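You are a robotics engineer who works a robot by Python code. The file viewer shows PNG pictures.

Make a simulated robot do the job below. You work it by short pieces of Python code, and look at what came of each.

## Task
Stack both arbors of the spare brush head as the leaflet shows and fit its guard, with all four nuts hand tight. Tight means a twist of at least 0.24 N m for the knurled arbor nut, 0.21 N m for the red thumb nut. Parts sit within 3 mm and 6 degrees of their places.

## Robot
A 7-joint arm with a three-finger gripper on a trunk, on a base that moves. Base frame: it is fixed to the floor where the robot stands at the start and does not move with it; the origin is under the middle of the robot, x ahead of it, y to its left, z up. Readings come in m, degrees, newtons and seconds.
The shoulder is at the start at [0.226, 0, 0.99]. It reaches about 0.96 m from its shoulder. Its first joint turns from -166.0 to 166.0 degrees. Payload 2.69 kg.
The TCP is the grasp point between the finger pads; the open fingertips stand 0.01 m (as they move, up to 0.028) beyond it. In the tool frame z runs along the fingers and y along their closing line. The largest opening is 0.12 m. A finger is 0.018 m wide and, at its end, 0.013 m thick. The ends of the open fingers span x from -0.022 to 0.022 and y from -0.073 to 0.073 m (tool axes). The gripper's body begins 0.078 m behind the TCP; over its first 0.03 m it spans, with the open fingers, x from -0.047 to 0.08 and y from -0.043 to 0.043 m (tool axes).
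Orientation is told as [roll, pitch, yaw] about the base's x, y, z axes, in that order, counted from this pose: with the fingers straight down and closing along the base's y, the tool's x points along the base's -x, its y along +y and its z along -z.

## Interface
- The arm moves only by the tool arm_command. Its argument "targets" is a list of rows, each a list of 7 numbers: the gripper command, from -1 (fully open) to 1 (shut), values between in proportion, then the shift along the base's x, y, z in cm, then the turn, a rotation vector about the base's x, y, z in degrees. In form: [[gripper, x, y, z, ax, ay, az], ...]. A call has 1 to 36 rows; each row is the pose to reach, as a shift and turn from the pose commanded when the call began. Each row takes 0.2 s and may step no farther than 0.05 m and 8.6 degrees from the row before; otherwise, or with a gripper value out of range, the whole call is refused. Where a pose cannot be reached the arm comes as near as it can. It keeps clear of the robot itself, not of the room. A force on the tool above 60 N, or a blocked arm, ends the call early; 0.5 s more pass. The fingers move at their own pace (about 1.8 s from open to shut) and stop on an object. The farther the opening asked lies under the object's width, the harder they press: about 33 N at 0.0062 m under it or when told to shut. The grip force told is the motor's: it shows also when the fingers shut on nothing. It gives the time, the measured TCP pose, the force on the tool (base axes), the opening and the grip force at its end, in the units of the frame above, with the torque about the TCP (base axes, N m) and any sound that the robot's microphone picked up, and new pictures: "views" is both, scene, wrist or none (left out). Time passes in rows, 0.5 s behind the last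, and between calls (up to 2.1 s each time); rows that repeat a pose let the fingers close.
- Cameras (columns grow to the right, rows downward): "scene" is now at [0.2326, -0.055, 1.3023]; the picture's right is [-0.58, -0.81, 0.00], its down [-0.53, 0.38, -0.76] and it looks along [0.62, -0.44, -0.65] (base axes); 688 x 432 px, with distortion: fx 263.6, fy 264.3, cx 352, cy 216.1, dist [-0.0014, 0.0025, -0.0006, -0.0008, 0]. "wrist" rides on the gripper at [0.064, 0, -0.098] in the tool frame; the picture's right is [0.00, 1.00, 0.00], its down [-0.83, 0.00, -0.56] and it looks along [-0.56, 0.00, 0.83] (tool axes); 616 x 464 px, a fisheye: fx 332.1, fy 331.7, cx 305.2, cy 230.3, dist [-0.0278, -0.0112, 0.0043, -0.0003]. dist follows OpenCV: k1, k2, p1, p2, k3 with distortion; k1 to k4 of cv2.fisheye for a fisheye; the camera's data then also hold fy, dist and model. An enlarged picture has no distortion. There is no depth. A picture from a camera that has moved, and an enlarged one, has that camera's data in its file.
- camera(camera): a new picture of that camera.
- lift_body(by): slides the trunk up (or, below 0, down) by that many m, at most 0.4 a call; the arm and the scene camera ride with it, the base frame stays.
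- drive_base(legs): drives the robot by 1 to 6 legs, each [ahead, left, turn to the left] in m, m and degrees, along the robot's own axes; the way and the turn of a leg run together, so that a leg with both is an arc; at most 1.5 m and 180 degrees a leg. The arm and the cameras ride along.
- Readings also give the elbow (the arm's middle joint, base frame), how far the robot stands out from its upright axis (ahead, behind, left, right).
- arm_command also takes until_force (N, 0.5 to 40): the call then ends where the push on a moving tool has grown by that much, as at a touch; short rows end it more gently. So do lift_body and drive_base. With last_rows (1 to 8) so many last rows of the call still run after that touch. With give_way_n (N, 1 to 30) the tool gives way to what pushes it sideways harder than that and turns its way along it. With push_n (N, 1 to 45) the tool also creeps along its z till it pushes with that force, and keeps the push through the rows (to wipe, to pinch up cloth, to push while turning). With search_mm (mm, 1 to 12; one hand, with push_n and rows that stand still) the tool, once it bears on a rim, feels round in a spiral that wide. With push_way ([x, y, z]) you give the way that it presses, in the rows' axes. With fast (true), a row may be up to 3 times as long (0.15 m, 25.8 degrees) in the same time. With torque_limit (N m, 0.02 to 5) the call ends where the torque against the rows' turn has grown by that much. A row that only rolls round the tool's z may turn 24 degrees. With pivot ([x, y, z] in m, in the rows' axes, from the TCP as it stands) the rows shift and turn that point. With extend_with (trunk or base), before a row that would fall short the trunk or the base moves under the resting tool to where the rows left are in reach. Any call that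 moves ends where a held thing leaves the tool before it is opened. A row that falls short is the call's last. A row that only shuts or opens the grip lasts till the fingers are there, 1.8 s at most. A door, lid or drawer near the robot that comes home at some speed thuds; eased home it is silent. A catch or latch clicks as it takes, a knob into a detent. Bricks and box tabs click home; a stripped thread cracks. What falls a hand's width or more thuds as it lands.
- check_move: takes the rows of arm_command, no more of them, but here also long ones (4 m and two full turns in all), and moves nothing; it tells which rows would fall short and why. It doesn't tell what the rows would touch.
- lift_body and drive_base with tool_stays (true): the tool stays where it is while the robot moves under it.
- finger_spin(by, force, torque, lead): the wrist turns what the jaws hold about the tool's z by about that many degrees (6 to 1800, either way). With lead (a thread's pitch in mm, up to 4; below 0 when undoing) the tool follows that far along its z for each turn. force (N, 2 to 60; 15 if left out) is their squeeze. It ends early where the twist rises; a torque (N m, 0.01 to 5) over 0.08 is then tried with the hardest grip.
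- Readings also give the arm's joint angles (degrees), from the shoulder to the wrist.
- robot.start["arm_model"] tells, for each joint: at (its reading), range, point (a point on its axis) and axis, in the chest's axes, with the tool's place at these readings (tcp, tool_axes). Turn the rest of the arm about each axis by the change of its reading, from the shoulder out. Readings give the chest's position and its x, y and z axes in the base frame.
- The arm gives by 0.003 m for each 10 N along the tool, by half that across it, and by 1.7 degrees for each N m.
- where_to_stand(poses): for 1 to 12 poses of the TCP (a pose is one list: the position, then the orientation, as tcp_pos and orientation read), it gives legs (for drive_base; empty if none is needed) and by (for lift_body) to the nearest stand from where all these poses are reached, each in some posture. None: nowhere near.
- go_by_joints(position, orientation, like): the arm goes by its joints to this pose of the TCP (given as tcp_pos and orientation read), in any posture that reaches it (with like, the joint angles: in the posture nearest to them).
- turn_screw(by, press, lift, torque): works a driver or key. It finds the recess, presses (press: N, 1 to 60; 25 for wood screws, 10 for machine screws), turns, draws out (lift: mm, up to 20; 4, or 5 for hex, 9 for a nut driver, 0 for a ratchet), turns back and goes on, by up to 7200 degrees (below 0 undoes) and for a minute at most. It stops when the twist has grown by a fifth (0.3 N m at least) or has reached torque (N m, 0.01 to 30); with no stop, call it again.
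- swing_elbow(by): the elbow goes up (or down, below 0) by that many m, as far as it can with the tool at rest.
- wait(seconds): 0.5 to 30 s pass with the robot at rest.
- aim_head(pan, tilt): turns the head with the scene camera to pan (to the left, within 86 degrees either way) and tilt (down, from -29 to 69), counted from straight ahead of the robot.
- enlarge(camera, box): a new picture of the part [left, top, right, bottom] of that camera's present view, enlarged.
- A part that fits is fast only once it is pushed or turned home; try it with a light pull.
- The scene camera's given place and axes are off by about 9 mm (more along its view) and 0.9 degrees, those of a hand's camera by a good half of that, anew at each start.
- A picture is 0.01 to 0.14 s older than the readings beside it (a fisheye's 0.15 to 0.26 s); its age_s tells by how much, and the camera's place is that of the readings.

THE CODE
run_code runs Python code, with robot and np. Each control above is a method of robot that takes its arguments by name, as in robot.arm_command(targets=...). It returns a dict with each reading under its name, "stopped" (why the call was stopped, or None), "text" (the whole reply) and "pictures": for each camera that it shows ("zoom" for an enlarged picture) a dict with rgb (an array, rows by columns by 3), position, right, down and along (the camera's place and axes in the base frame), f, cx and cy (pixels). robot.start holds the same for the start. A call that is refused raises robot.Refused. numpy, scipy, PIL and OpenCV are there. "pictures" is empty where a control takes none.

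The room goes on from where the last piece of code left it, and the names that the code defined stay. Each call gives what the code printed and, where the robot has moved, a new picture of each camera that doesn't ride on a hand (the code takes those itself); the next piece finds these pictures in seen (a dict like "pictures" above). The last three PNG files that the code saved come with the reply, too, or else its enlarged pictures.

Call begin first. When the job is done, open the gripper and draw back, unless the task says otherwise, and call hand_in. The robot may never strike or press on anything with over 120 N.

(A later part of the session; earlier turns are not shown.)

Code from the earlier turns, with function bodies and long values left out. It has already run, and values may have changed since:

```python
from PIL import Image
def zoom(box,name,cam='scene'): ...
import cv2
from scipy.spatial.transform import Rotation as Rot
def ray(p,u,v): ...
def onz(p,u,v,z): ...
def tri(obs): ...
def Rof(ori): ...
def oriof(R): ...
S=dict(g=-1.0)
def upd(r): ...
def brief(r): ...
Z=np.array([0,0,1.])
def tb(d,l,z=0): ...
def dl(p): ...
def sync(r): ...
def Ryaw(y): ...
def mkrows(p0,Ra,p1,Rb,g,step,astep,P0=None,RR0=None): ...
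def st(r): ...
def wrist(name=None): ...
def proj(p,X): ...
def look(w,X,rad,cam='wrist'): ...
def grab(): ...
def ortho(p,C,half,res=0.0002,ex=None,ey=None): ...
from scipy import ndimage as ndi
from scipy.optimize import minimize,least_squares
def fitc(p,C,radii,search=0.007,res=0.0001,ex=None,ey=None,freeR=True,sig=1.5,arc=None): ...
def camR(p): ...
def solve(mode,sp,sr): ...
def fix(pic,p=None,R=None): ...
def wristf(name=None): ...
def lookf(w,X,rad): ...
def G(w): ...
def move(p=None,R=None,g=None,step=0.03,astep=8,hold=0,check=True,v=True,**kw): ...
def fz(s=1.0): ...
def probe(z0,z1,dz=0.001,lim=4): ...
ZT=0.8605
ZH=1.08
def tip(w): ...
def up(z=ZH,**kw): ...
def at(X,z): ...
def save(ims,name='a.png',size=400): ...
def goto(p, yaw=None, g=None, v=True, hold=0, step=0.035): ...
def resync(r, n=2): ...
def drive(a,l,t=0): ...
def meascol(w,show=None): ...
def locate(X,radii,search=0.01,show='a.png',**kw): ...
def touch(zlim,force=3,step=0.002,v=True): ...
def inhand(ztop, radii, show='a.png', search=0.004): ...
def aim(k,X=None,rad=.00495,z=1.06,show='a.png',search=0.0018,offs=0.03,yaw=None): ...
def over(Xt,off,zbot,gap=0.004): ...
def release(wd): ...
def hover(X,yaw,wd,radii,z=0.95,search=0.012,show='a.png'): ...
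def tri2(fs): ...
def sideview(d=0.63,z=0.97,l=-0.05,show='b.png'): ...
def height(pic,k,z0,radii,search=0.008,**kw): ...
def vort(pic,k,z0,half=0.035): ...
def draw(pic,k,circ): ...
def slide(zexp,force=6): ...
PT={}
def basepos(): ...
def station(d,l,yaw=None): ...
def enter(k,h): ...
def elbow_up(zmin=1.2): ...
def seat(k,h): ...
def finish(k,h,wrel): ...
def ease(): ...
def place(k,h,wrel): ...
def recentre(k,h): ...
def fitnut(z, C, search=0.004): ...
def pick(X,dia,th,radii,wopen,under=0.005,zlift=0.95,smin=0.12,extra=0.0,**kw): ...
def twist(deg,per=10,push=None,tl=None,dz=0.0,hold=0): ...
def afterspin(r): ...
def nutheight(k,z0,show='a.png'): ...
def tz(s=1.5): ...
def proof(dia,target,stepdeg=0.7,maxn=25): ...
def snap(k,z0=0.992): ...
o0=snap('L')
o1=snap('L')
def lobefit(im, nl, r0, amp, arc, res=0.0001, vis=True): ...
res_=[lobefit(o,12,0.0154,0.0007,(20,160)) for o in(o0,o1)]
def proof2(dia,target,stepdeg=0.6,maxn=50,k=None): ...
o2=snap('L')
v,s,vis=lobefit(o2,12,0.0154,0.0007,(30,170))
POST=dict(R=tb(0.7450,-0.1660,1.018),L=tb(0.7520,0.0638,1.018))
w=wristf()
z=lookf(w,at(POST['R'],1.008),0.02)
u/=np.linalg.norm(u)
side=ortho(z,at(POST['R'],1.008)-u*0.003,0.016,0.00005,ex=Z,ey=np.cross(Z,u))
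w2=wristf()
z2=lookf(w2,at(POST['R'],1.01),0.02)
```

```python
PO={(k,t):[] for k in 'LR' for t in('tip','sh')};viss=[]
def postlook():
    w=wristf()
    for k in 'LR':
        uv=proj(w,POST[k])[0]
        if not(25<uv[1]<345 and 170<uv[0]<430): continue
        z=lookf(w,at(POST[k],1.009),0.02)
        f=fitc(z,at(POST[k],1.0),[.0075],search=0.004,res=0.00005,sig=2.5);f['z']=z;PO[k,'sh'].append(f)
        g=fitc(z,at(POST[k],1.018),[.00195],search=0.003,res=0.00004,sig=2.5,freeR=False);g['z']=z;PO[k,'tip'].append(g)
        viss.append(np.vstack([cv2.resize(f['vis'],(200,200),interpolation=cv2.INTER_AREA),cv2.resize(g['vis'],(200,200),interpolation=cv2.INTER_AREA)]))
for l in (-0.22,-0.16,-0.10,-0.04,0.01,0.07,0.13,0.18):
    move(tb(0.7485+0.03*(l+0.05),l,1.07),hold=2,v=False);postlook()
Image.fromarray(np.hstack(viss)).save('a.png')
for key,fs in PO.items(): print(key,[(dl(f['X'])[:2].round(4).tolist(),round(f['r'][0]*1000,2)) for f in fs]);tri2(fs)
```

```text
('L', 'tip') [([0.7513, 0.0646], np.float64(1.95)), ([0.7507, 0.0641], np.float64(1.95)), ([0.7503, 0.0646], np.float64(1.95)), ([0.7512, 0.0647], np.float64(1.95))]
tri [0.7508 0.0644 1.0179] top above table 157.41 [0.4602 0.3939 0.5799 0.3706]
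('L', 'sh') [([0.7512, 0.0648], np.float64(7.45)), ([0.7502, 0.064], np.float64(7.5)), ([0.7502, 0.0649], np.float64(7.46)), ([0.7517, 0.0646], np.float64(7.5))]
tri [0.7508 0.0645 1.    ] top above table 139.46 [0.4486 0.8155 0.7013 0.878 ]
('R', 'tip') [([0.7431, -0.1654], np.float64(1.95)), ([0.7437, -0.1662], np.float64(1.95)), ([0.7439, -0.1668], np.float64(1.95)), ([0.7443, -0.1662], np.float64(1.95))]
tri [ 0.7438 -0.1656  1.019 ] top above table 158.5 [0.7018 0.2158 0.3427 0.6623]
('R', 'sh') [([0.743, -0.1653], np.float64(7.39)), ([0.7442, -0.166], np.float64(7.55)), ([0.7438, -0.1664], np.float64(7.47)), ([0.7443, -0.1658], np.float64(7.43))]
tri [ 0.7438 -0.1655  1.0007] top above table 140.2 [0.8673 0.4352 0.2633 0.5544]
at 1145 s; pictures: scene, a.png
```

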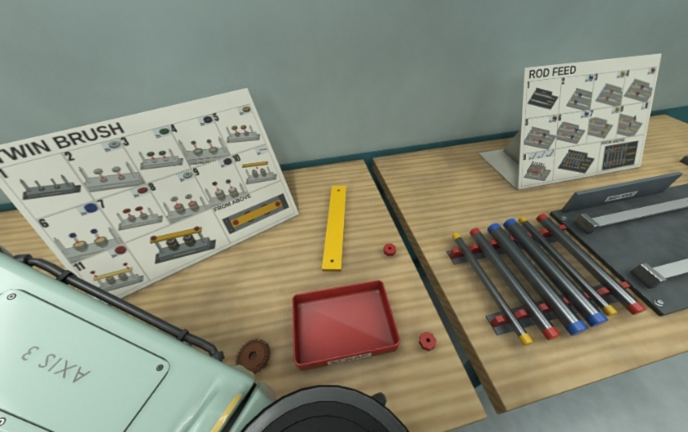

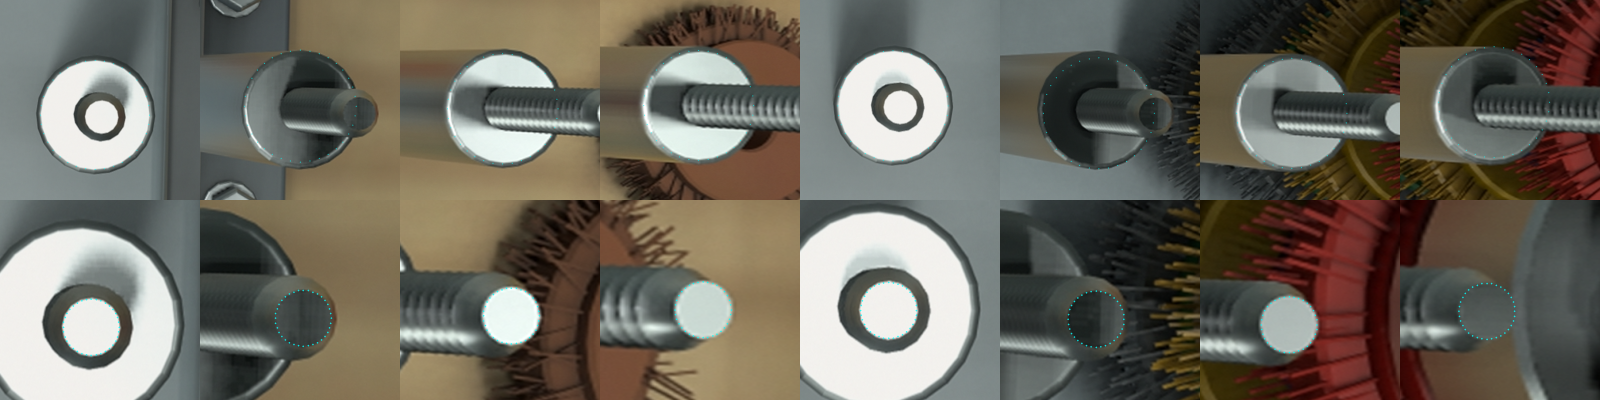

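```python
POST=dict(R=tb(0.7443,-0.1658,1.0183),L=tb(0.7513,0.0643,1.0183))
goto(tb(0.80,-0.30,ZH),-150,v=False)
gc=(PT['g0']+PT['g1'])/2;gu=(PT['g1']-PT['g0']);gu/=np.linalg.norm(gu)
goto(at(gc,1.04),-197,v=False)
HO={'g0':[],'g1':[]};viss=[]
for s_,z_ in ((0.09,0.97),(0.06,1.0),(-0.06,0.97),(-0.13,0.97)):
    move(at(gc+gu*s_,z_),hold=2,v=False);w=wristf()
    if s_==0.06: Image.fromarray(w['rgb']).save('b.png')
    for k in HO:
        X=at(PT[k],ZT+0.007);uv=proj(w,X)[0]
        if not 25<uv[1]<350: continue
        z=lookf(w,X,0.028);f=fitc(z,X,[.0035],search=0.008);f['z']=z;HO[k].append(f);viss.append(z['rgb']);print(k,dl(f['X']),f['r'],f['s'])
save(viss,'a.png',380)
for k in HO: PT[k+'m']=tri2(HO[k])
```

```text
g0 [ 0.8789 -0.4847  0.8675] [0.0039] 0.5997978936278986
g1 [ 1.0992 -0.5512  0.8675] [0.004] 0.5750368649213945
g0 [ 0.877  -0.4839  0.8675] [0.0039] 0.6179384389310392
g1 [ 1.1003 -0.5512  0.8675] [0.0036] 0.5516213485883876
g0 [ 0.8782 -0.483   0.8675] [0.004] 0.647401120622168
g0 [ 0.8782 -0.4841  0.8675] [0.004] 0.5633126403584686
tri [ 0.8781 -0.4839  0.8675] top above table 7.02 [0.8309 0.7451 0.9075 0.2145]
tri [ 1.1005 -0.5516  0.8741] top above table 13.64 [0.1655 0.1655]
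at 1155 s; pictures: scene, b.png
```

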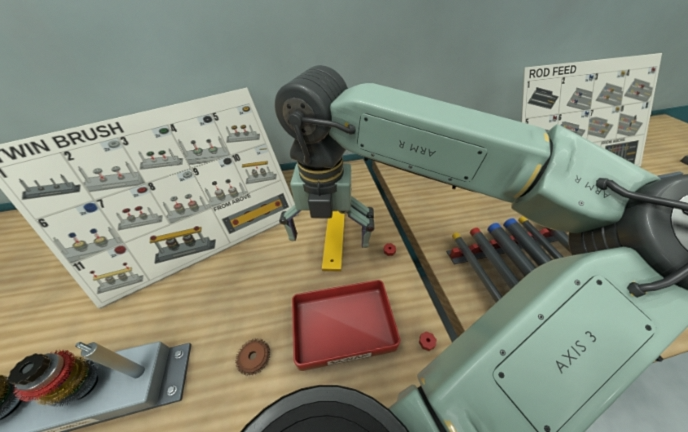

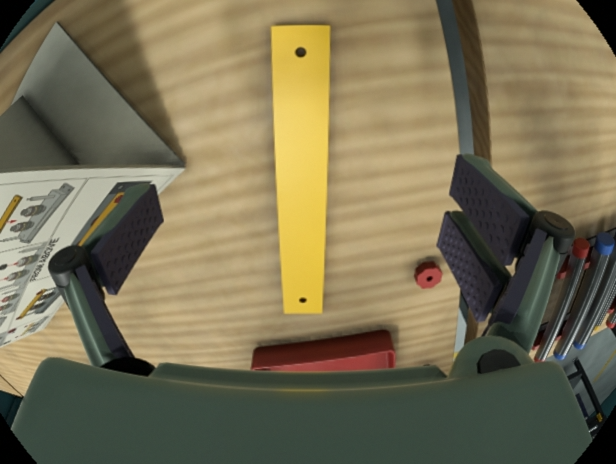

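```python
save([HO['g0'][0]['z']['rgb'],HO['g0'][2]['z']['rgb'],HO['g1'][0]['z']['rgb']],'a.png',560)
f=HO['g0'][2];o=ortho(f['z'],f['X'],0.024,0.00007,ex=gu,ey=np.cross(Z,gu));f2=HO['g0'][0];o2=ortho(f2['z'],f2['X'],0.024,0.00007,ex=gu,ey=np.cross(Z,gu))
Image.fromarray(np.hstack([o,o2])).save('b.png');print(dl(f['z']['position']-f['X']),dl(f2['z']['position']-f2['X']),o.shape)
```

```text
[ 0.1156 -0.0398  0.208 ] [ 0.2583 -0.0822  0.208 ] (687, 687, 3)
at 1155 s; pictures: a.png, b.png
```

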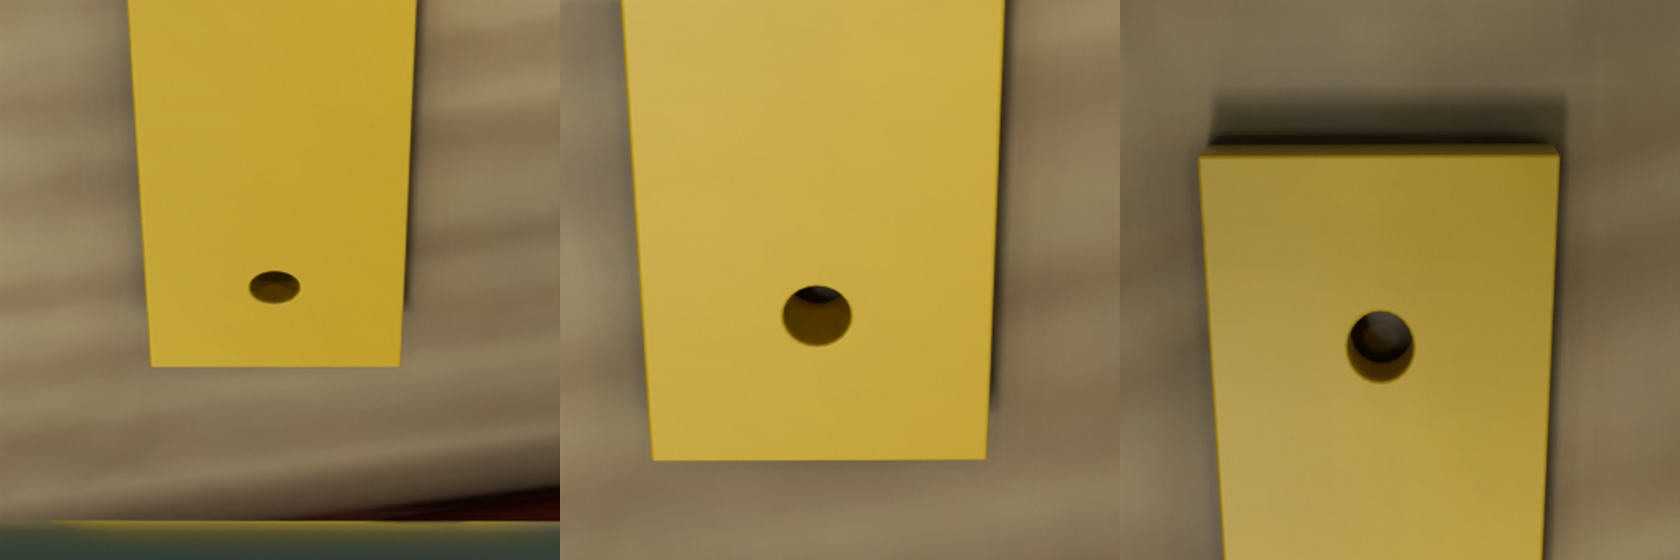

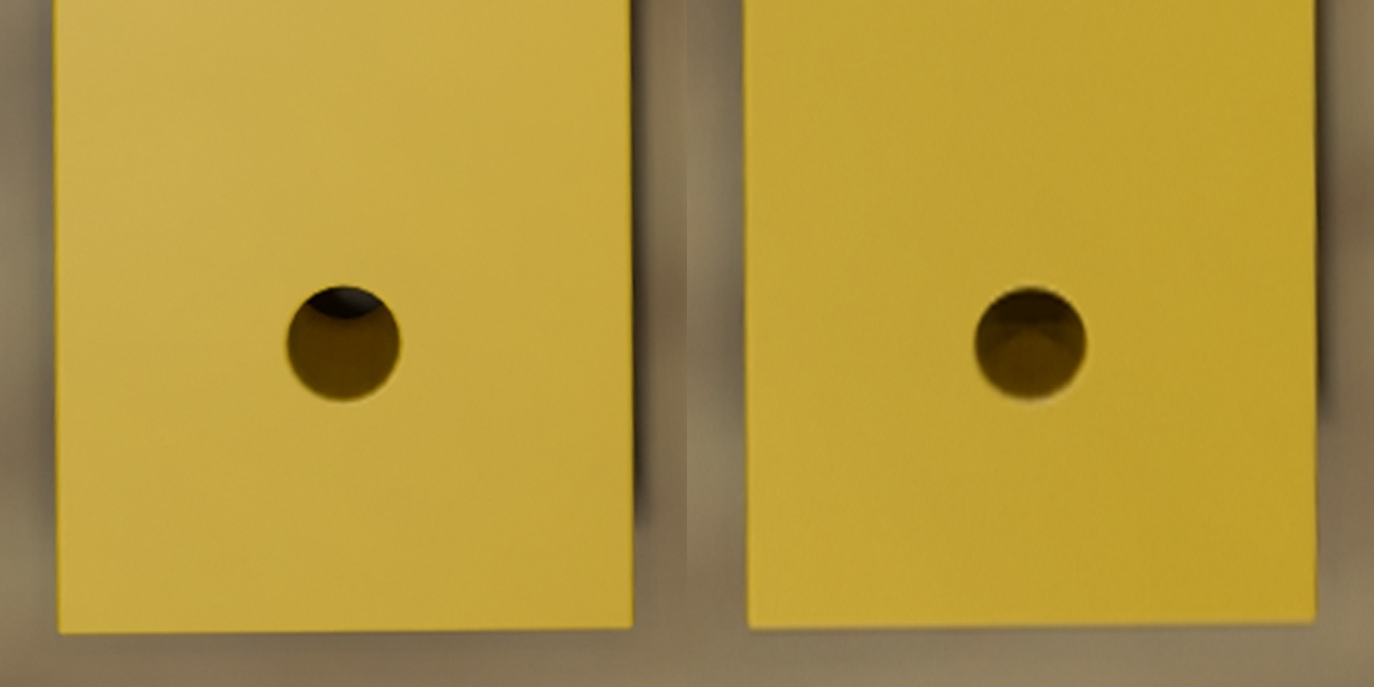

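```python
g0=tb(0.8781,-0.4839);g1=tb(1.0998,-0.5512);gc=(g0+g1)/2
def guardpose(zt,show='a.png',xs=(0.06,0.04,-0.04,-0.07,-0.10,-0.128)):
    w=wristf();ex,ey=S['R'][:,0],S['R'][:,1];O=S['p']+S['R'][:,2]*zt;out=[];ims=[]
    for x in xs:
        C=O+ex*x;z=lookf(w,C,0.034)
        o=ortho(z,C,0.026,0.0001,ex=ex,ey=ey).astype(np.float32);n=o.shape[0];c=(n-1)//2
        band=o[c-25:c+25].mean(0);yel=(band[:,0]+band[:,1])/2-band[:,2];yel=yel/(band.sum(1)+1)
        g=ndi.gaussian_filter1d(yel,1.5,order=1)
        def pk(a,b,s):
            i=a+np.argmax(s*g[a:b]);y0,y1,y2=(s*g)[i-1:i+2];return i+0.5*(y0-y2)/(y0-2*y1+y2)
        a,b=pk(15,105,1),pk(n-105,n-15,-1)
        out.append((x,-((a+b)/2-c)*0.0001,(b-a)*0.0001))
    out=np.array(out);k=np.polyfit(out[:,0],out[:,1],1)
    C=O-ex*0.115+ey*np.polyval(k,-0.115);z=lookf(w,C,0.03);f=fitc(z,C,[.004],search=0.005);hole=S['R'].T@(f['X']-S['p'])
    print('x,y,width mm\n',(out*1000).round(2).T,'\nyaw deg',np.degrees(k[0]).round(3),'y0',round(k[1]*1000,2),'hole',(hole*1000).round(2),f['r'],round(f['s'],2))
    if show: save([w['rgb'],z['rgb'],f['vis']],show,464)
    return dict(k=k,hole=hole,out=out)
move(None,g=G(0.056),v=False)
goto(at(gc,0.95),-196.9,v=False);move(at(gc,0.91),hold=2)
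gp=guardpose(0.91-ZT-0.0085)
```

```text
t 1158.3 stop: None | dl [ 0.9891 -0.5178  0.9092] err [ 0.1 -0.3 -0.8] ori [0.1, 0.1, 150.2] F [-0.4, 0.2, -0.3] T [0.02, -0.02, 0.03] w 0.0558 gf 0.0 elb [ 0.7  -0.73  1.11] q [68, 103, -81, 109, -75, 94, 59]
x,y,width mm
 [[  60.     40.    -40.    -70.   -100.   -128.  ]
 [   0.61    0.26    1.05    1.14    1.29    1.32]
 [  40.26   39.52   40.2    40.15   40.15   40.  ]] 
yaw deg -0.297 y0 0.74 hole [-113.39    1.33   41.  ] [0.0039] 0.64
at 1158 s; pictures: scene, a.png
```

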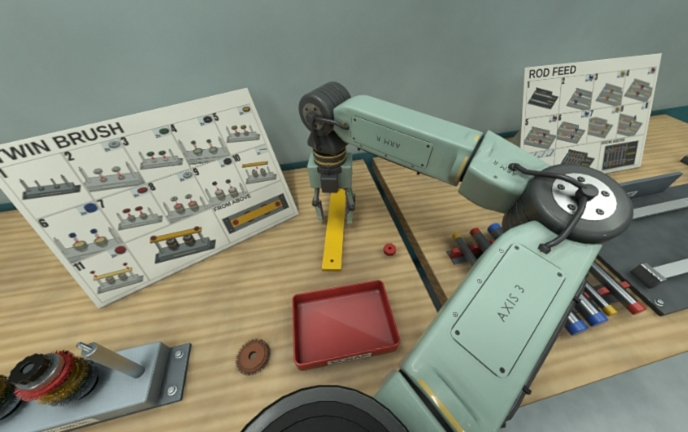

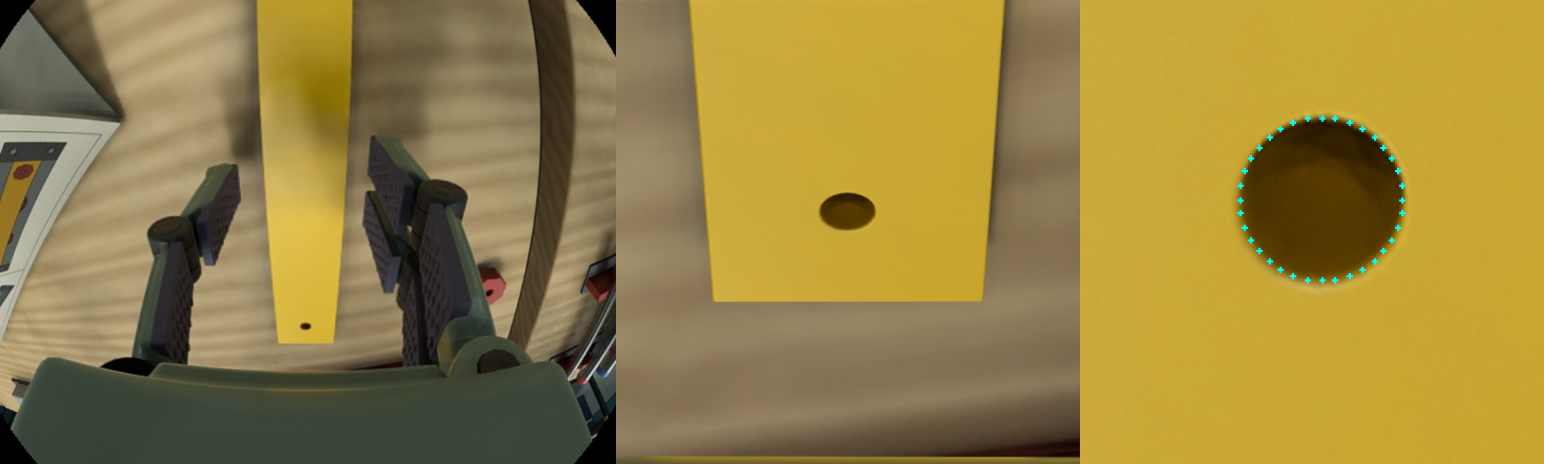

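```python
p=S['p']+S['R'][:,1]*0.0007;S['yaw']=-196.9+0.25
move(at(p,0.901),Ryaw(S['yaw']),v=False)
r=touch(0.884);assert r['stopped'] and abs(S['p'][2]-0.888)<0.003
up(S['p'][2]+0.0014,v=False);zg=S['p'][2]
gp0=guardpose(0.0289-0.0085,None,xs=(0.06,-0.04,-0.07,-0.10,-0.128))
move(g=G(0.044),v=False);r=move(g=G(0.032),hold=3)
up(zg+0.01,step=0.003,v=False);r=up(0.94,step=0.015,hold=4)
gp1=guardpose(0.0289-0.0085,xs=(0.06,-0.04,-0.07,-0.10,-0.128))
```

```text
t 1161.3 stop: stopped in row 9: the force on the tool changed by as much as was asked; the commanded pose now lies on the row's line, as far along as the tool got | dl [ 0.9893 -0.5193  0.8877] err [ 0.3 -1.2  0. ] ori [0.1, 0.1, 150.2] F [0.3, -0.2, 0.2] T [0.01, 0.02, -0.01] w 0.0558 gf 0.0 elb [ 0.7  -0.73  1.1 ] q [68, 101, -84, 110, -77, 92, 59]
x,y,width mm
 [[  60.    -40.    -70.   -100.   -128.  ]
 [  -0.72   -0.25   -0.09    0.01    0.14]
 [  41.21   41.12   41.15   41.11   41.05]] 
yaw deg -0.26 y0 -0.44 hole [-119.22    0.07   20.4 ] [0.004] 0.63
t 1163.8 stop: None | dl [ 0.9906 -0.5203  0.8888] err [ 1.3 -2.5 -0.3] ori [0.0, 0.1, 150.7] F [0.2, 0.1, 0.3] T [0.02, 0.02, 0.03] w 0.0401 gf 33.1 elb [ 0.7  -0.74  1.1 ] q [68, 102, -83, 110, -77, 92, 59]
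t 1166.4 stop: None | dl [ 0.9896 -0.5185  0.9393] err [ 0.8 -0.5 -0.7] ori [0.0, 0.1, 150.7] F [0.3, 0.4, -0.8] T [-0.02, 0.01, -0.01] w 0.0401 gf 32.3 elb [ 0.7  -0.73  1.13] q [68, 105, -79, 107, -72, 96, 58]
x,y,width mm
 [[  60.    -40.    -70.   -100.   -128.  ]
 [   0.06   -0.27   -0.37   -0.49   -0.57]
 [  40.69   40.72   40.69   40.71   41.26]] 
yaw deg 0.192 y0 -0.14 hole [-117.5    -0.57   20.4 ] [0.0039] 0.66
at 1166 s; pictures: scene, a.png
```

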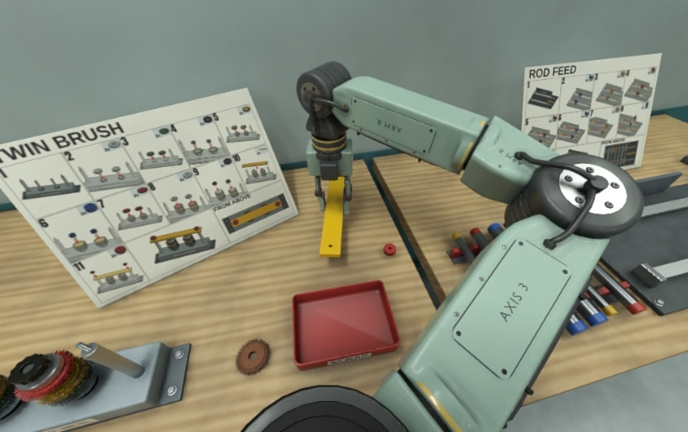

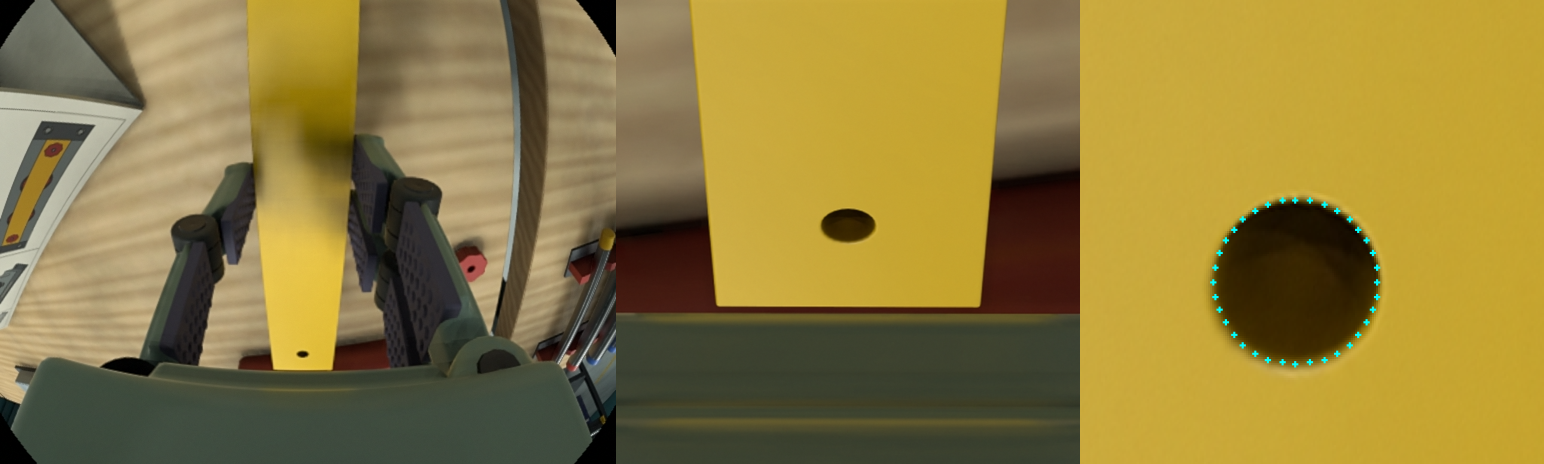

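```python
up(1.0,v=False);goto(tb(0.86,-0.47,ZH),v=False,step=0.025)
station(0.13,-0.10,-150)
GZ=0.0183
goto(tb(0.69,-0.05,ZH),-91.73,step=0.02,hold=2)
gp2=guardpose(GZ,xs=(0.06,-0.04,-0.07,-0.10,-0.125))
```

```text
drive stop: None base (array([ 0.1309, -0.0988]), -12.6) tcp [ 0.65   -0.0999  1.0801] [   0.    -0.2 -162.9] w 0.0401
t 1181.3 stop: None | dl [ 0.6898 -0.0505  1.0808] err [-0.3 -0.5  0.8] ori [0.0, 0.3, -104.5] F [-1.0, 0.7, -2.2] T [-0.01, -0.02, 0.0] w 0.0401 gf 32.9 elb [ 0.57 -0.36  1.17] q [56, 110, -54, 116, -54, 110, -15]
x,y,width mm
 [[  60.    -40.    -70.   -100.   -125.  ]
 [   0.15   -0.25   -0.25   -0.24   -0.43]
 [  40.32   39.89   40.07   40.22   39.9 ]] 
yaw deg 0.162 y0 -0.05 hole [-114.5    -0.41   18.3 ] [0.0038] 0.59
at 1181 s; pictures: scene, a.png
```

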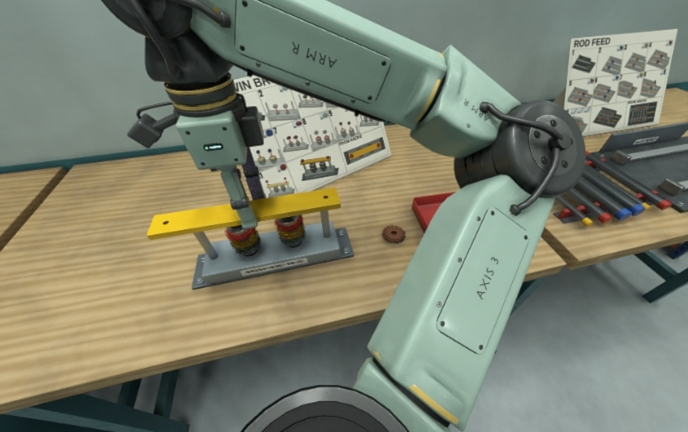

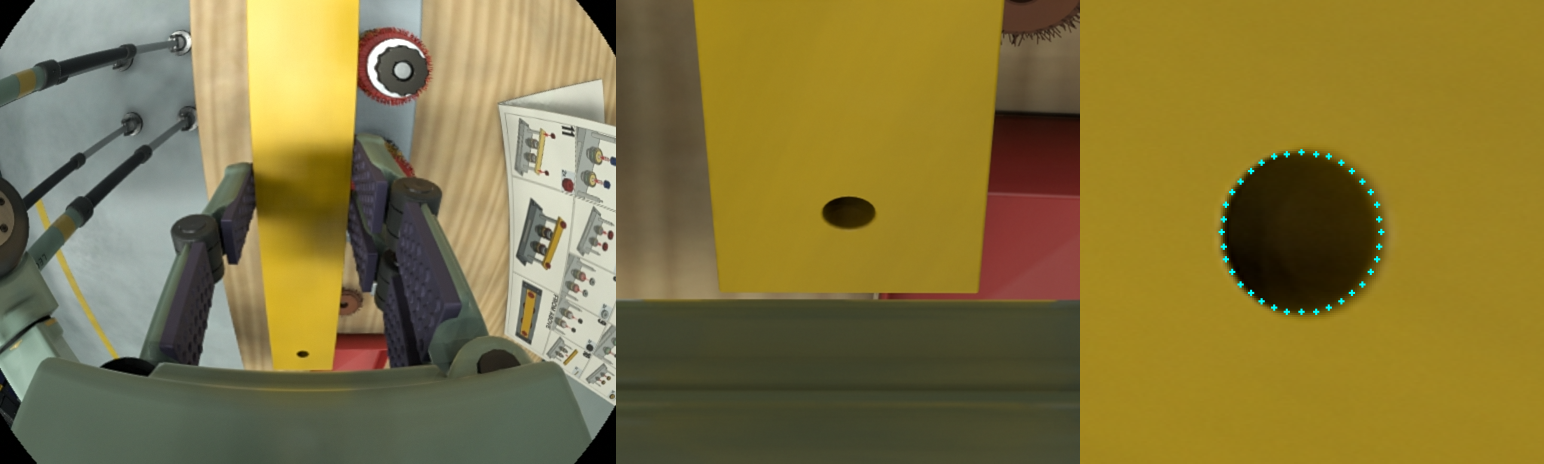

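```python
PM={'L':[],'R':[]};viss=[]
def sight():
    w=wristf()
    for k in 'LR':
        uv=proj(w,POST[k])[0]
        if not(15<uv[1]<355): continue
        z=lookf(w,POST[k],0.015);g=fitc(z,POST[k],[.00195],search=0.002,res=0.00004,sig=2.5,freeR=False)
        print(k,uv.round(),dl(g['X']),((dl(g['X'])-dl(POST[k]))[:2]*1000).round(2),round(g['s'],2));PM[k].append(g);viss.append(g['vis'])
for d_,l_ in ((0.783,-0.05),(0.783,-0.20),(0.712,-0.20),(0.712,-0.06),(0.716,0.02),(0.787,0.02)):
    move(tb(d_,l_,1.062),hold=2,v=False,step=0.02);sight()
save(viss,'a.png',220)
```

```text
R [254. 326.] [ 0.7445 -0.1681  1.0183] [ 0.16 -2.32] 0.37
R [217. 104.] [ 0.7456 -0.166   1.0183] [ 1.28 -0.19] 0.45
R [373.  98.] [ 0.7458 -0.1657  1.0183] [1.54 0.09] 0.39
R [357. 315.] [ 0.7458 -0.1668  1.0183] [ 1.5  -0.98] 0.25
L [380.  77.] [0.7526 0.0635 1.0183] [ 1.25 -0.76] 0.46
L [221.  82.] [0.7518 0.063  1.0183] [ 0.54 -1.3 ] 0.44
at 1191 s; pictures: scene, a.png
```

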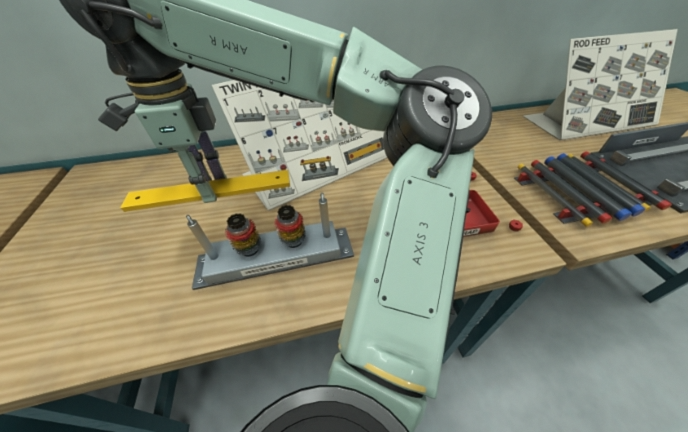

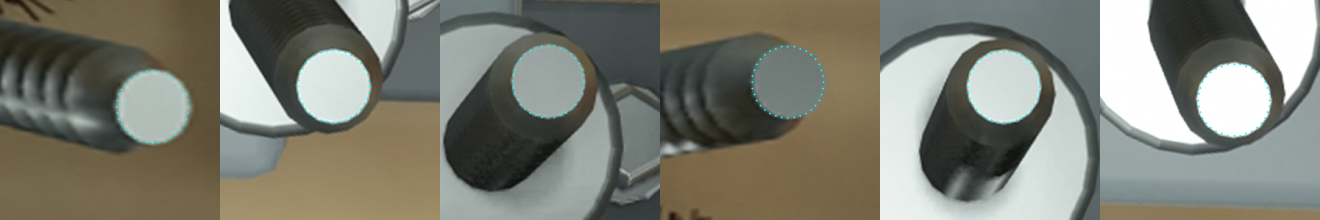

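```python
S['yaw']=-91.55;R=Ryaw(S['yaw'])
pc=tb(0.7488,-0.0513)-R@np.array([0.0005,-0.0001,0])
move(at(pc,1.062),R,step=0.02,v=False);move(at(pc,1.051),step=0.005,hold=2)
r=touch(1.040,force=4,step=0.001)
sc=robot.camera(camera='scene')['pictures']['scene']
z1=look(sc,POST['L'],0.04,'scene');z2=look(sc,POST['R'],0.04,'scene')
w=wristf();z3=lookf(w,POST['R'],0.03)
save([z1['rgb'],z2['rgb'],z3['rgb']],'a.png',400)
```

```text
t 1193.9 stop: None | dl [ 0.7495 -0.051   1.0505] err [ 0.7  0.6 -0.5] ori [0.0, 0.3, -104.4] F [0.3, 0.2, -2.2] T [0.0, -0.01, 0.01] w 0.0401 gf 32.3 elb [ 0.58 -0.35  1.17] q [54, 112, -63, 110, -60, 106, -23]
t 1196.4 stop: None | dl [ 0.7488 -0.0515  1.0402] err [-0.1  0.3  0.2] ori [0.1, 0.1, -104.3] F [0.1, 0.0, -1.4] T [0.01, 0.01, 0.04] w 0.0401 gf 32.7 elb [ 0.58 -0.35  1.17] q [54, 111, -64, 111, -60, 104, -23]
at 1196 s; pictures: scene, a.png
```

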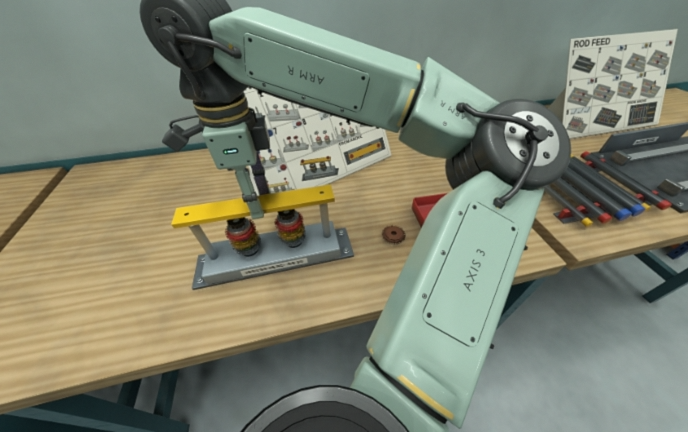

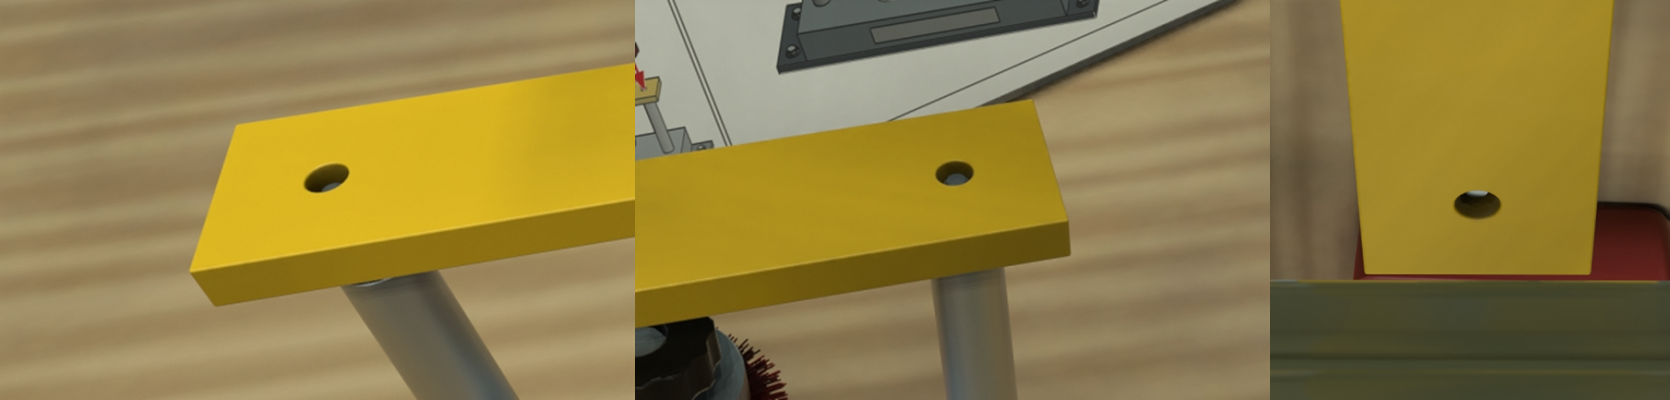

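```python
r=touch(1.025,force=5,step=0.001)
sc=robot.camera(camera='scene')['pictures']['scene']
z1=look(sc,POST['L'],0.04,'scene');z2=look(sc,POST['R'],0.04,'scene')
w=wristf();z3=lookf(w,POST['R'],0.03)
save([z1['rgb'],z2['rgb'],z3['rgb']],'a.png',400)
```

```text
t 1199.8 stop: stopped in row 14: the force on the tool changed by as much as was asked; the commanded pose now lies on the row's line, as far along as the tool got | dl [ 0.7484 -0.0526  1.0297] err [-0.7 -0.7  0. ] ori [0.2, 0.1, -104.5] F [0.2, -0.4, 0.4] T [-0.05, 0.0, 0.0] w 0.0401 gf 32.8 elb [ 0.58 -0.35  1.16] q [55, 110, -65, 112, -61, 104, -23]
at 1200 s; pictures: scene, a.png
```

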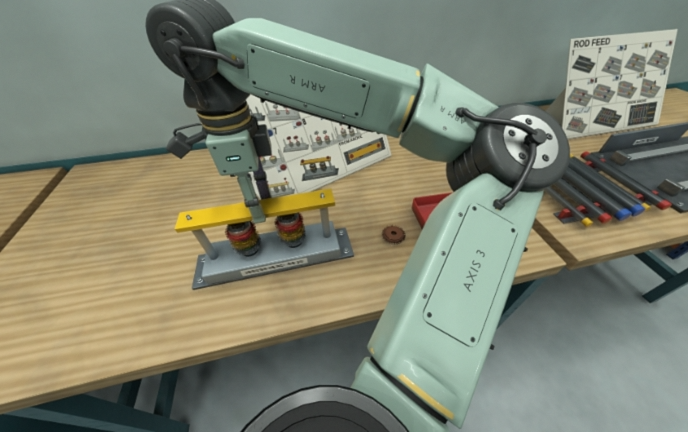

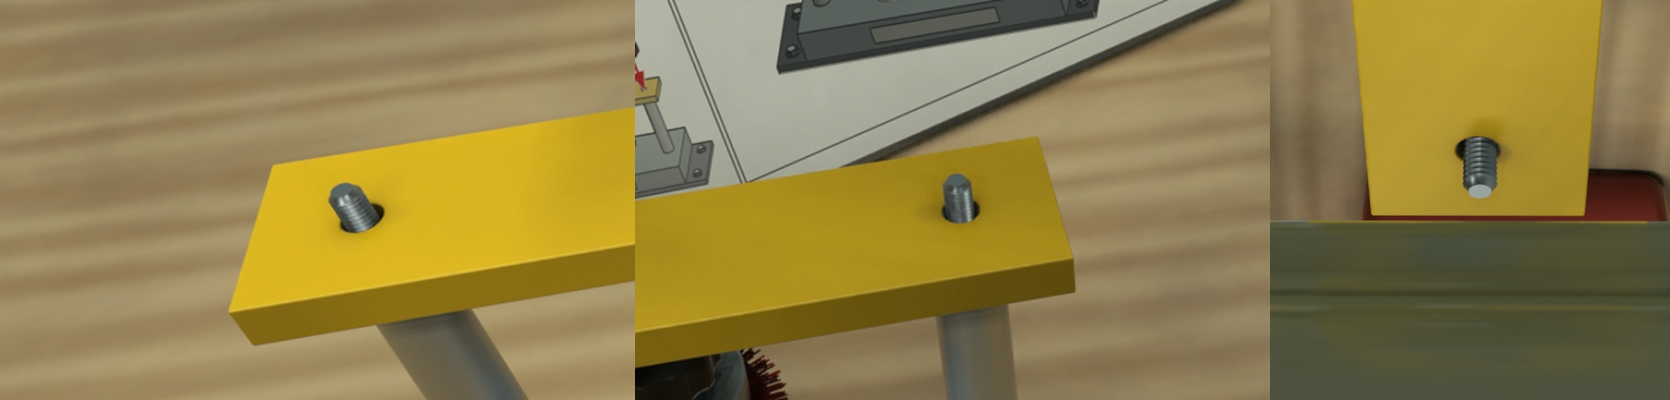

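```python
release(0.056)
station(0.17,-0.30,-135)
X=at(PT['tn1'],ZT+0.016)
goto(at(X,1.04),-180,g=G(0.046),v=False);up(0.94,v=False)
fs=[];ims=[]
p0=at(X,0.93)
for dx in (0.08,0.04,0,-0.04,-0.06):
    move(p0+S['R']@np.array([dx,0,0]),hold=2,v=False)
    w=wristf();z=lookf(w,X,0.025);f=fitc(z,X,[.0033],search=0.007);f['z']=z;fs.append(f);print(dl(f['X']),f['r'],f['s'])
Xn=tri2(fs);save([f['vis'] for f in fs],'a.png',300);save([fs[0]['z']['rgb'],fs[2]['z']['rgb'],ortho(fs[4]['z'],fs[4]['X'],0.02,0.0001)],'b.png',560)
```

```text
t 1202.4 stop: None | dl [ 0.7481 -0.0508  1.0798] err [-0.6  1.1 -0.2] ori [0.0, 0.0, -104.2] F [0.5, 0.3, 0.3] T [0.0, -0.05, 0.02] w 0.0563 gf 0.0 elb [ 0.58 -0.34  1.18] q [53, 114, -61, 106, -58, 108, -24]
drive stop: None base (array([ 0.1674, -0.3006]), -13.0) tcp [ 0.6851 -0.3015  1.079 ] [   0.     0.1 -147.6] w 0.0563
[ 0.8736 -0.6133  0.8765] [0.0033] 0.5934074701706312
[ 0.8735 -0.613   0.8765] [0.0033] 0.5954132750307196
[ 0.8736 -0.6138  0.8765] [0.0034] 0.5246760859183787
[ 0.8734 -0.6141  0.8765] [0.0034] 0.46127177883581477
[ 0.8735 -0.6134  0.8765] [0.0033] 0.4569687985866531
tri [ 0.8735 -0.6135  0.8764] top above table 15.86 [0.1779 0.5584 0.3031 0.595  0.1612]
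at 1219 s; pictures: scene, a.png, b.png
```

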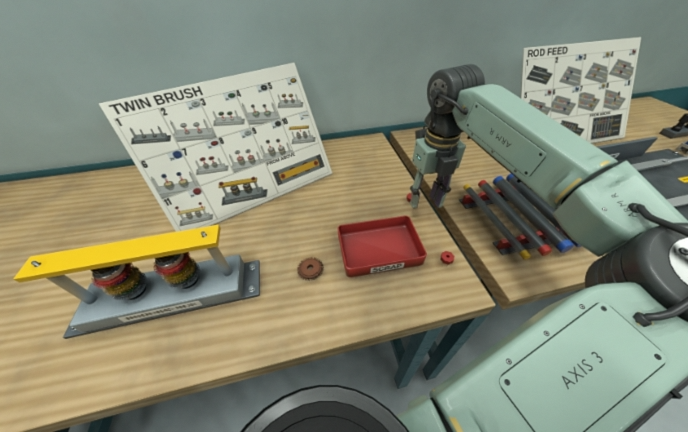

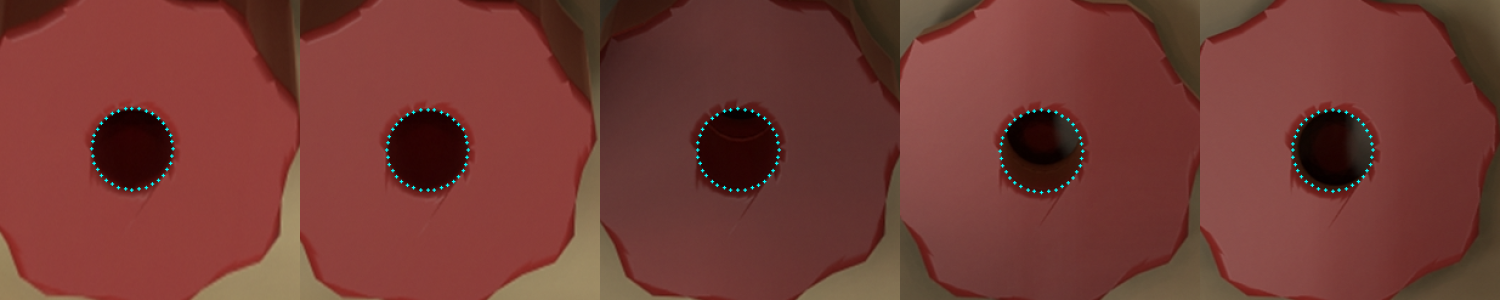

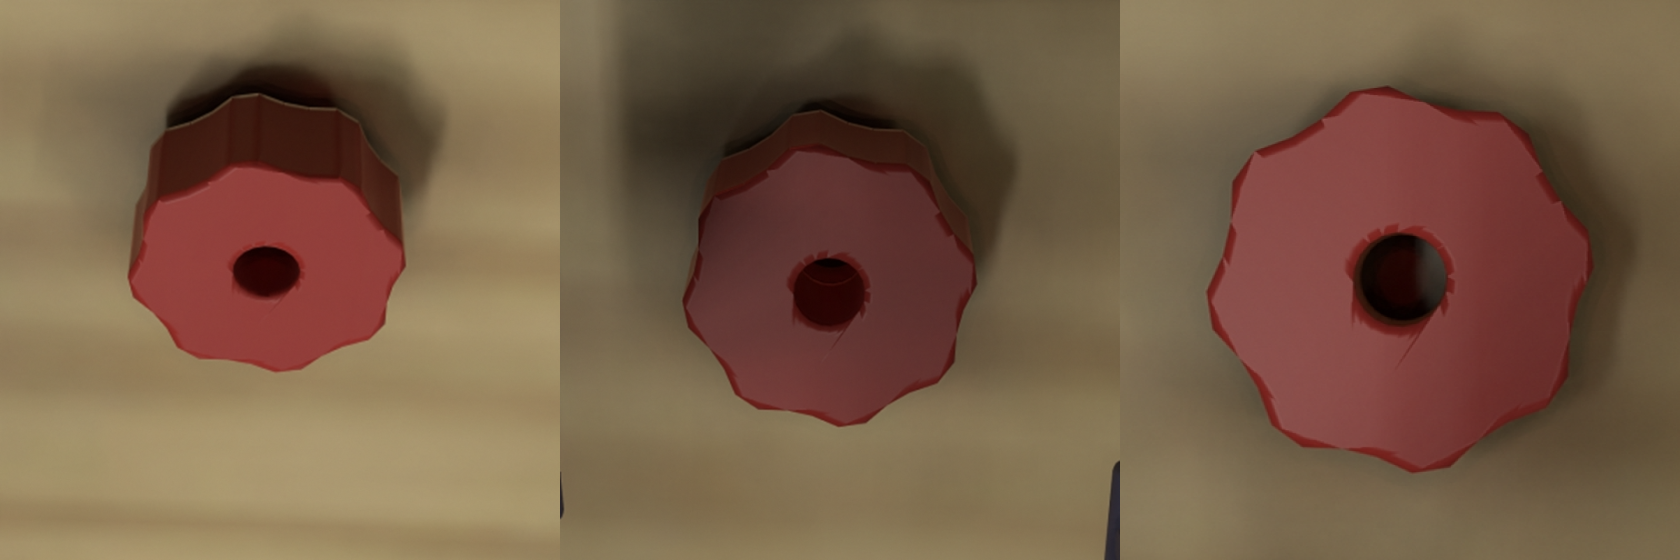

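```python
TN=[.0033]
def valley_yaw(pic,X,near):
    o=ortho(pic,X,0.02,0.0001);v,s,vis=lobefit(o,8,0.0131,0.0007,(0,359))
    ph=v[2] if v[4]>0 else v[2]+22.5
    y=-(ph+22.5);y+=45*np.round((near-y)/45);print('lobe phase',ph,'r',v[3:]/10,'yaw',y);return y,vis
y,vis=valley_yaw(fs[4]['z'],fs[4]['X'],-180);save([vis],'c.png')
X=at(Xn,ZT+0.016);goto(at(X,0.945),y,g=G(0.042),v=False)
h=pick(X,0.0262,0.016,TN,0.042,under=0.005,extra=0.0025)
```

```text
lobe phase 35.65876232078155 r [13.3156  0.6206] yaw -193.15876232078153
found [ 0.8744 -0.6133  0.8765] r [3.34] s 0.548 shift [0.9 0.2]
t 1225.1 stop: stopped in row 13: the force on the tool changed by as much as was asked; the commanded pose now lies on the row's line, as far along as the tool got | dl [ 0.8741 -0.6131  0.889 ] err [-0.2  0.2  0. ] ori [0.0, 0.0, 154.1] F [0.0, 0.9, 0.6] T [-0.01, 0.04, 0.0] w 0.0416 gf 0.1 elb [ 0.51 -0.64  1.09] q [76, 100, -87, 85, -80, 94, 23]
found [ 0.8731 -0.613   0.8765] r [3.39] s 0.536 shift [-1.3  0.3]
t 1227.4 stop: None | dl [ 0.8738 -0.6128  0.8901] err [ 0.8  0.  -2.3] ori [0.0, 0.1, 154.1] F [-0.3, 0.1, 0.4] T [0.0, 0.01, 0.04] w 0.027 gf 27.3 elb [ 0.52 -0.64  1.1 ] q [76, 100, -87, 85, -80, 94, 23]
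t 1228.9 stop: None | dl [ 0.8738 -0.6123  0.9493] err [ 0.9  0.5 -0.7] ori [0.0, 0.1, 154.1] F [-0.1, 0.0, 0.0] T [0.02, -0.01, -0.03] w 0.027 gf 27.3 elb [ 0.52 -0.63  1.12] q [75, 105, -83, 82, -76, 98, 21]
in hand [-0.06  0.15 15.5 ] r [3.39] s 0.491
at 1229 s; pictures: scene, c.png, a.png, b.png
```

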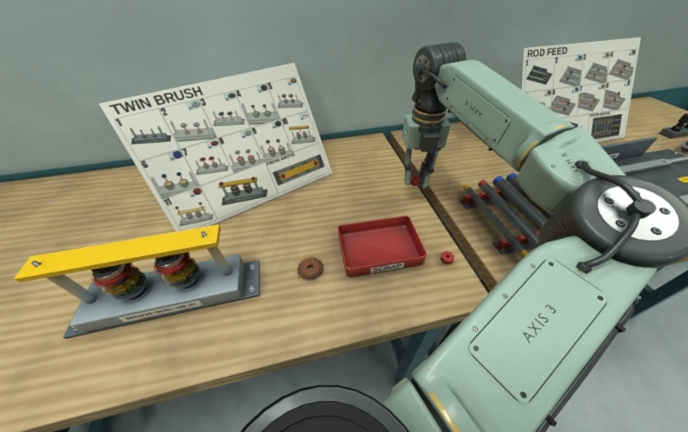

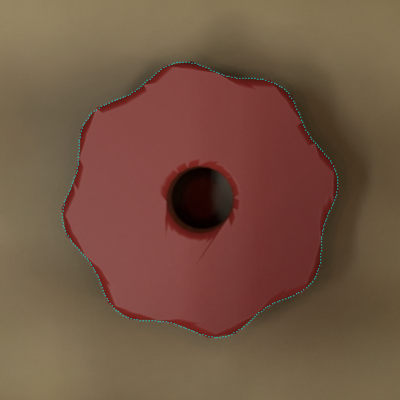

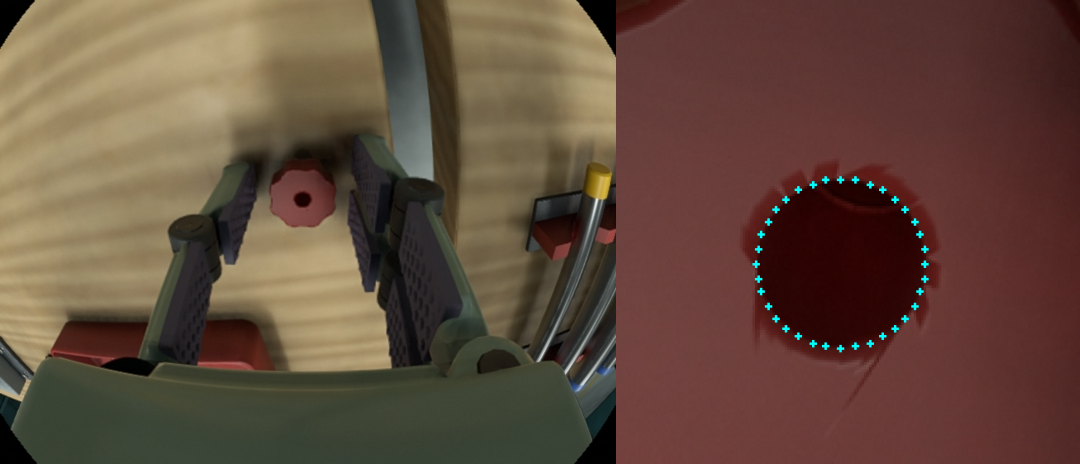

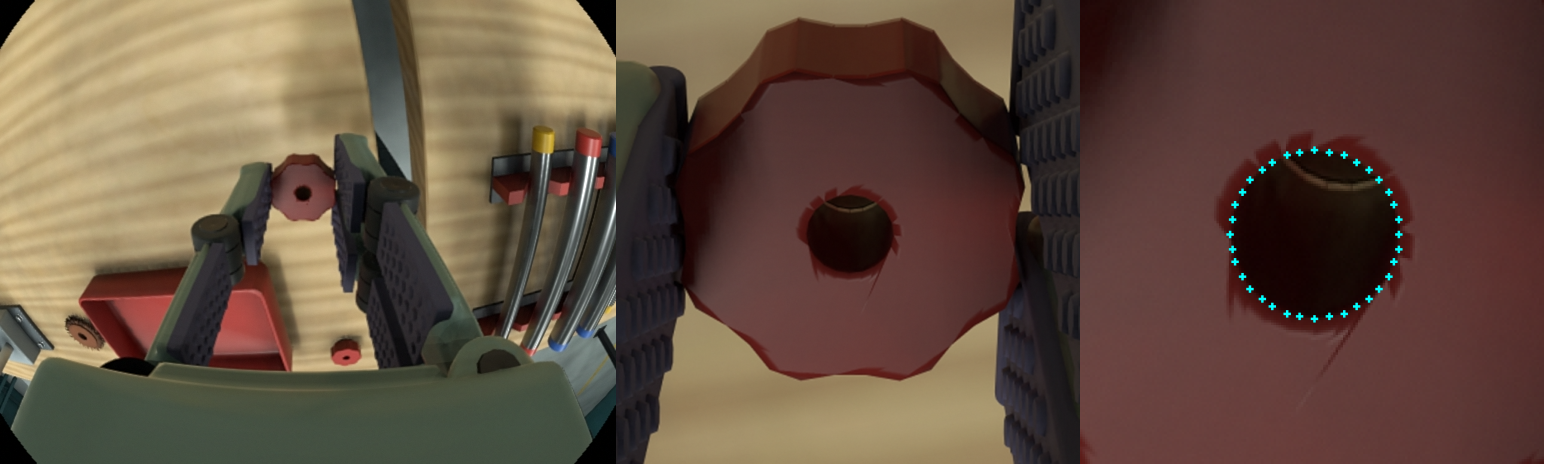

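```python
POST=dict(R=tb(0.7450,-0.1660,1.0183),L=tb(0.7519,0.0640,1.0183))
h['off'][0]-=0.0002
up(1.04,v=False);goto(tb(0.78,-0.35,ZH),-90,v=False)
def aimpost(k,yaw,h):
    a=aim(k,X=POST[k],rad=0.00195,z=1.068,search=0.002,offs=0.028,yaw=yaw)
    Xt=a['X']*0.7+POST[k]*0.3
    p=Xt-S['R']@np.array([h['off'][0],h['off'][1],0]);ze=POST[k][2]+h['zb']
    move(at(p,1.066),v=False);move(at(p,ze+0.004),step=0.006,hold=1,v=False)
    r=touch(ze-0.009,force=4,step=0.001);ent=ze-S['p'][2];print('entered',ent*1000)
    inhand(h['zb']-h['th'],h['radii'],'b.png');return ent
ent=aimpost('L',50,h)
```

```text
t 1237.8 stop: None | dl [0.7699 0.0848 1.0667] err [-0.1 -0.6 -1.3] ori [0.3, 0.0, 37.2] F [0.3, -0.5, -0.3] T [-0.02, -0.01, 0.01] w 0.027 gf 27.2 elb [ 0.73 -0.25  1.16] q [-4, 109, -70, 78, -74, 112, -141]
tip [0.7528 0.0631 1.0183] shift [ 0.91 -0.92] s 0.429
t 1242.1 stop: stopped in row 10: the force on the tool changed by as much as was asked; the commanded pose now lies on the row's line, as far along as the tool got | dl [0.7525 0.0641 1.0455] err [0.3 1.  0. ] ori [0.0, 0.3, 37.2] F [-0.1, -0.4, 0.8] T [0.08, 0.0, 0.01] w 0.027 gf 27.2 elb [ 0.73 -0.28  1.16] q [1, 110, -72, 87, -70, 108, -138]
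entered 4.2999999999999705
in hand [ 0.15  0.14 15.5 ] r [3.3] s 0.302
at 1242 s; pictures: scene, a.png, b.png
```

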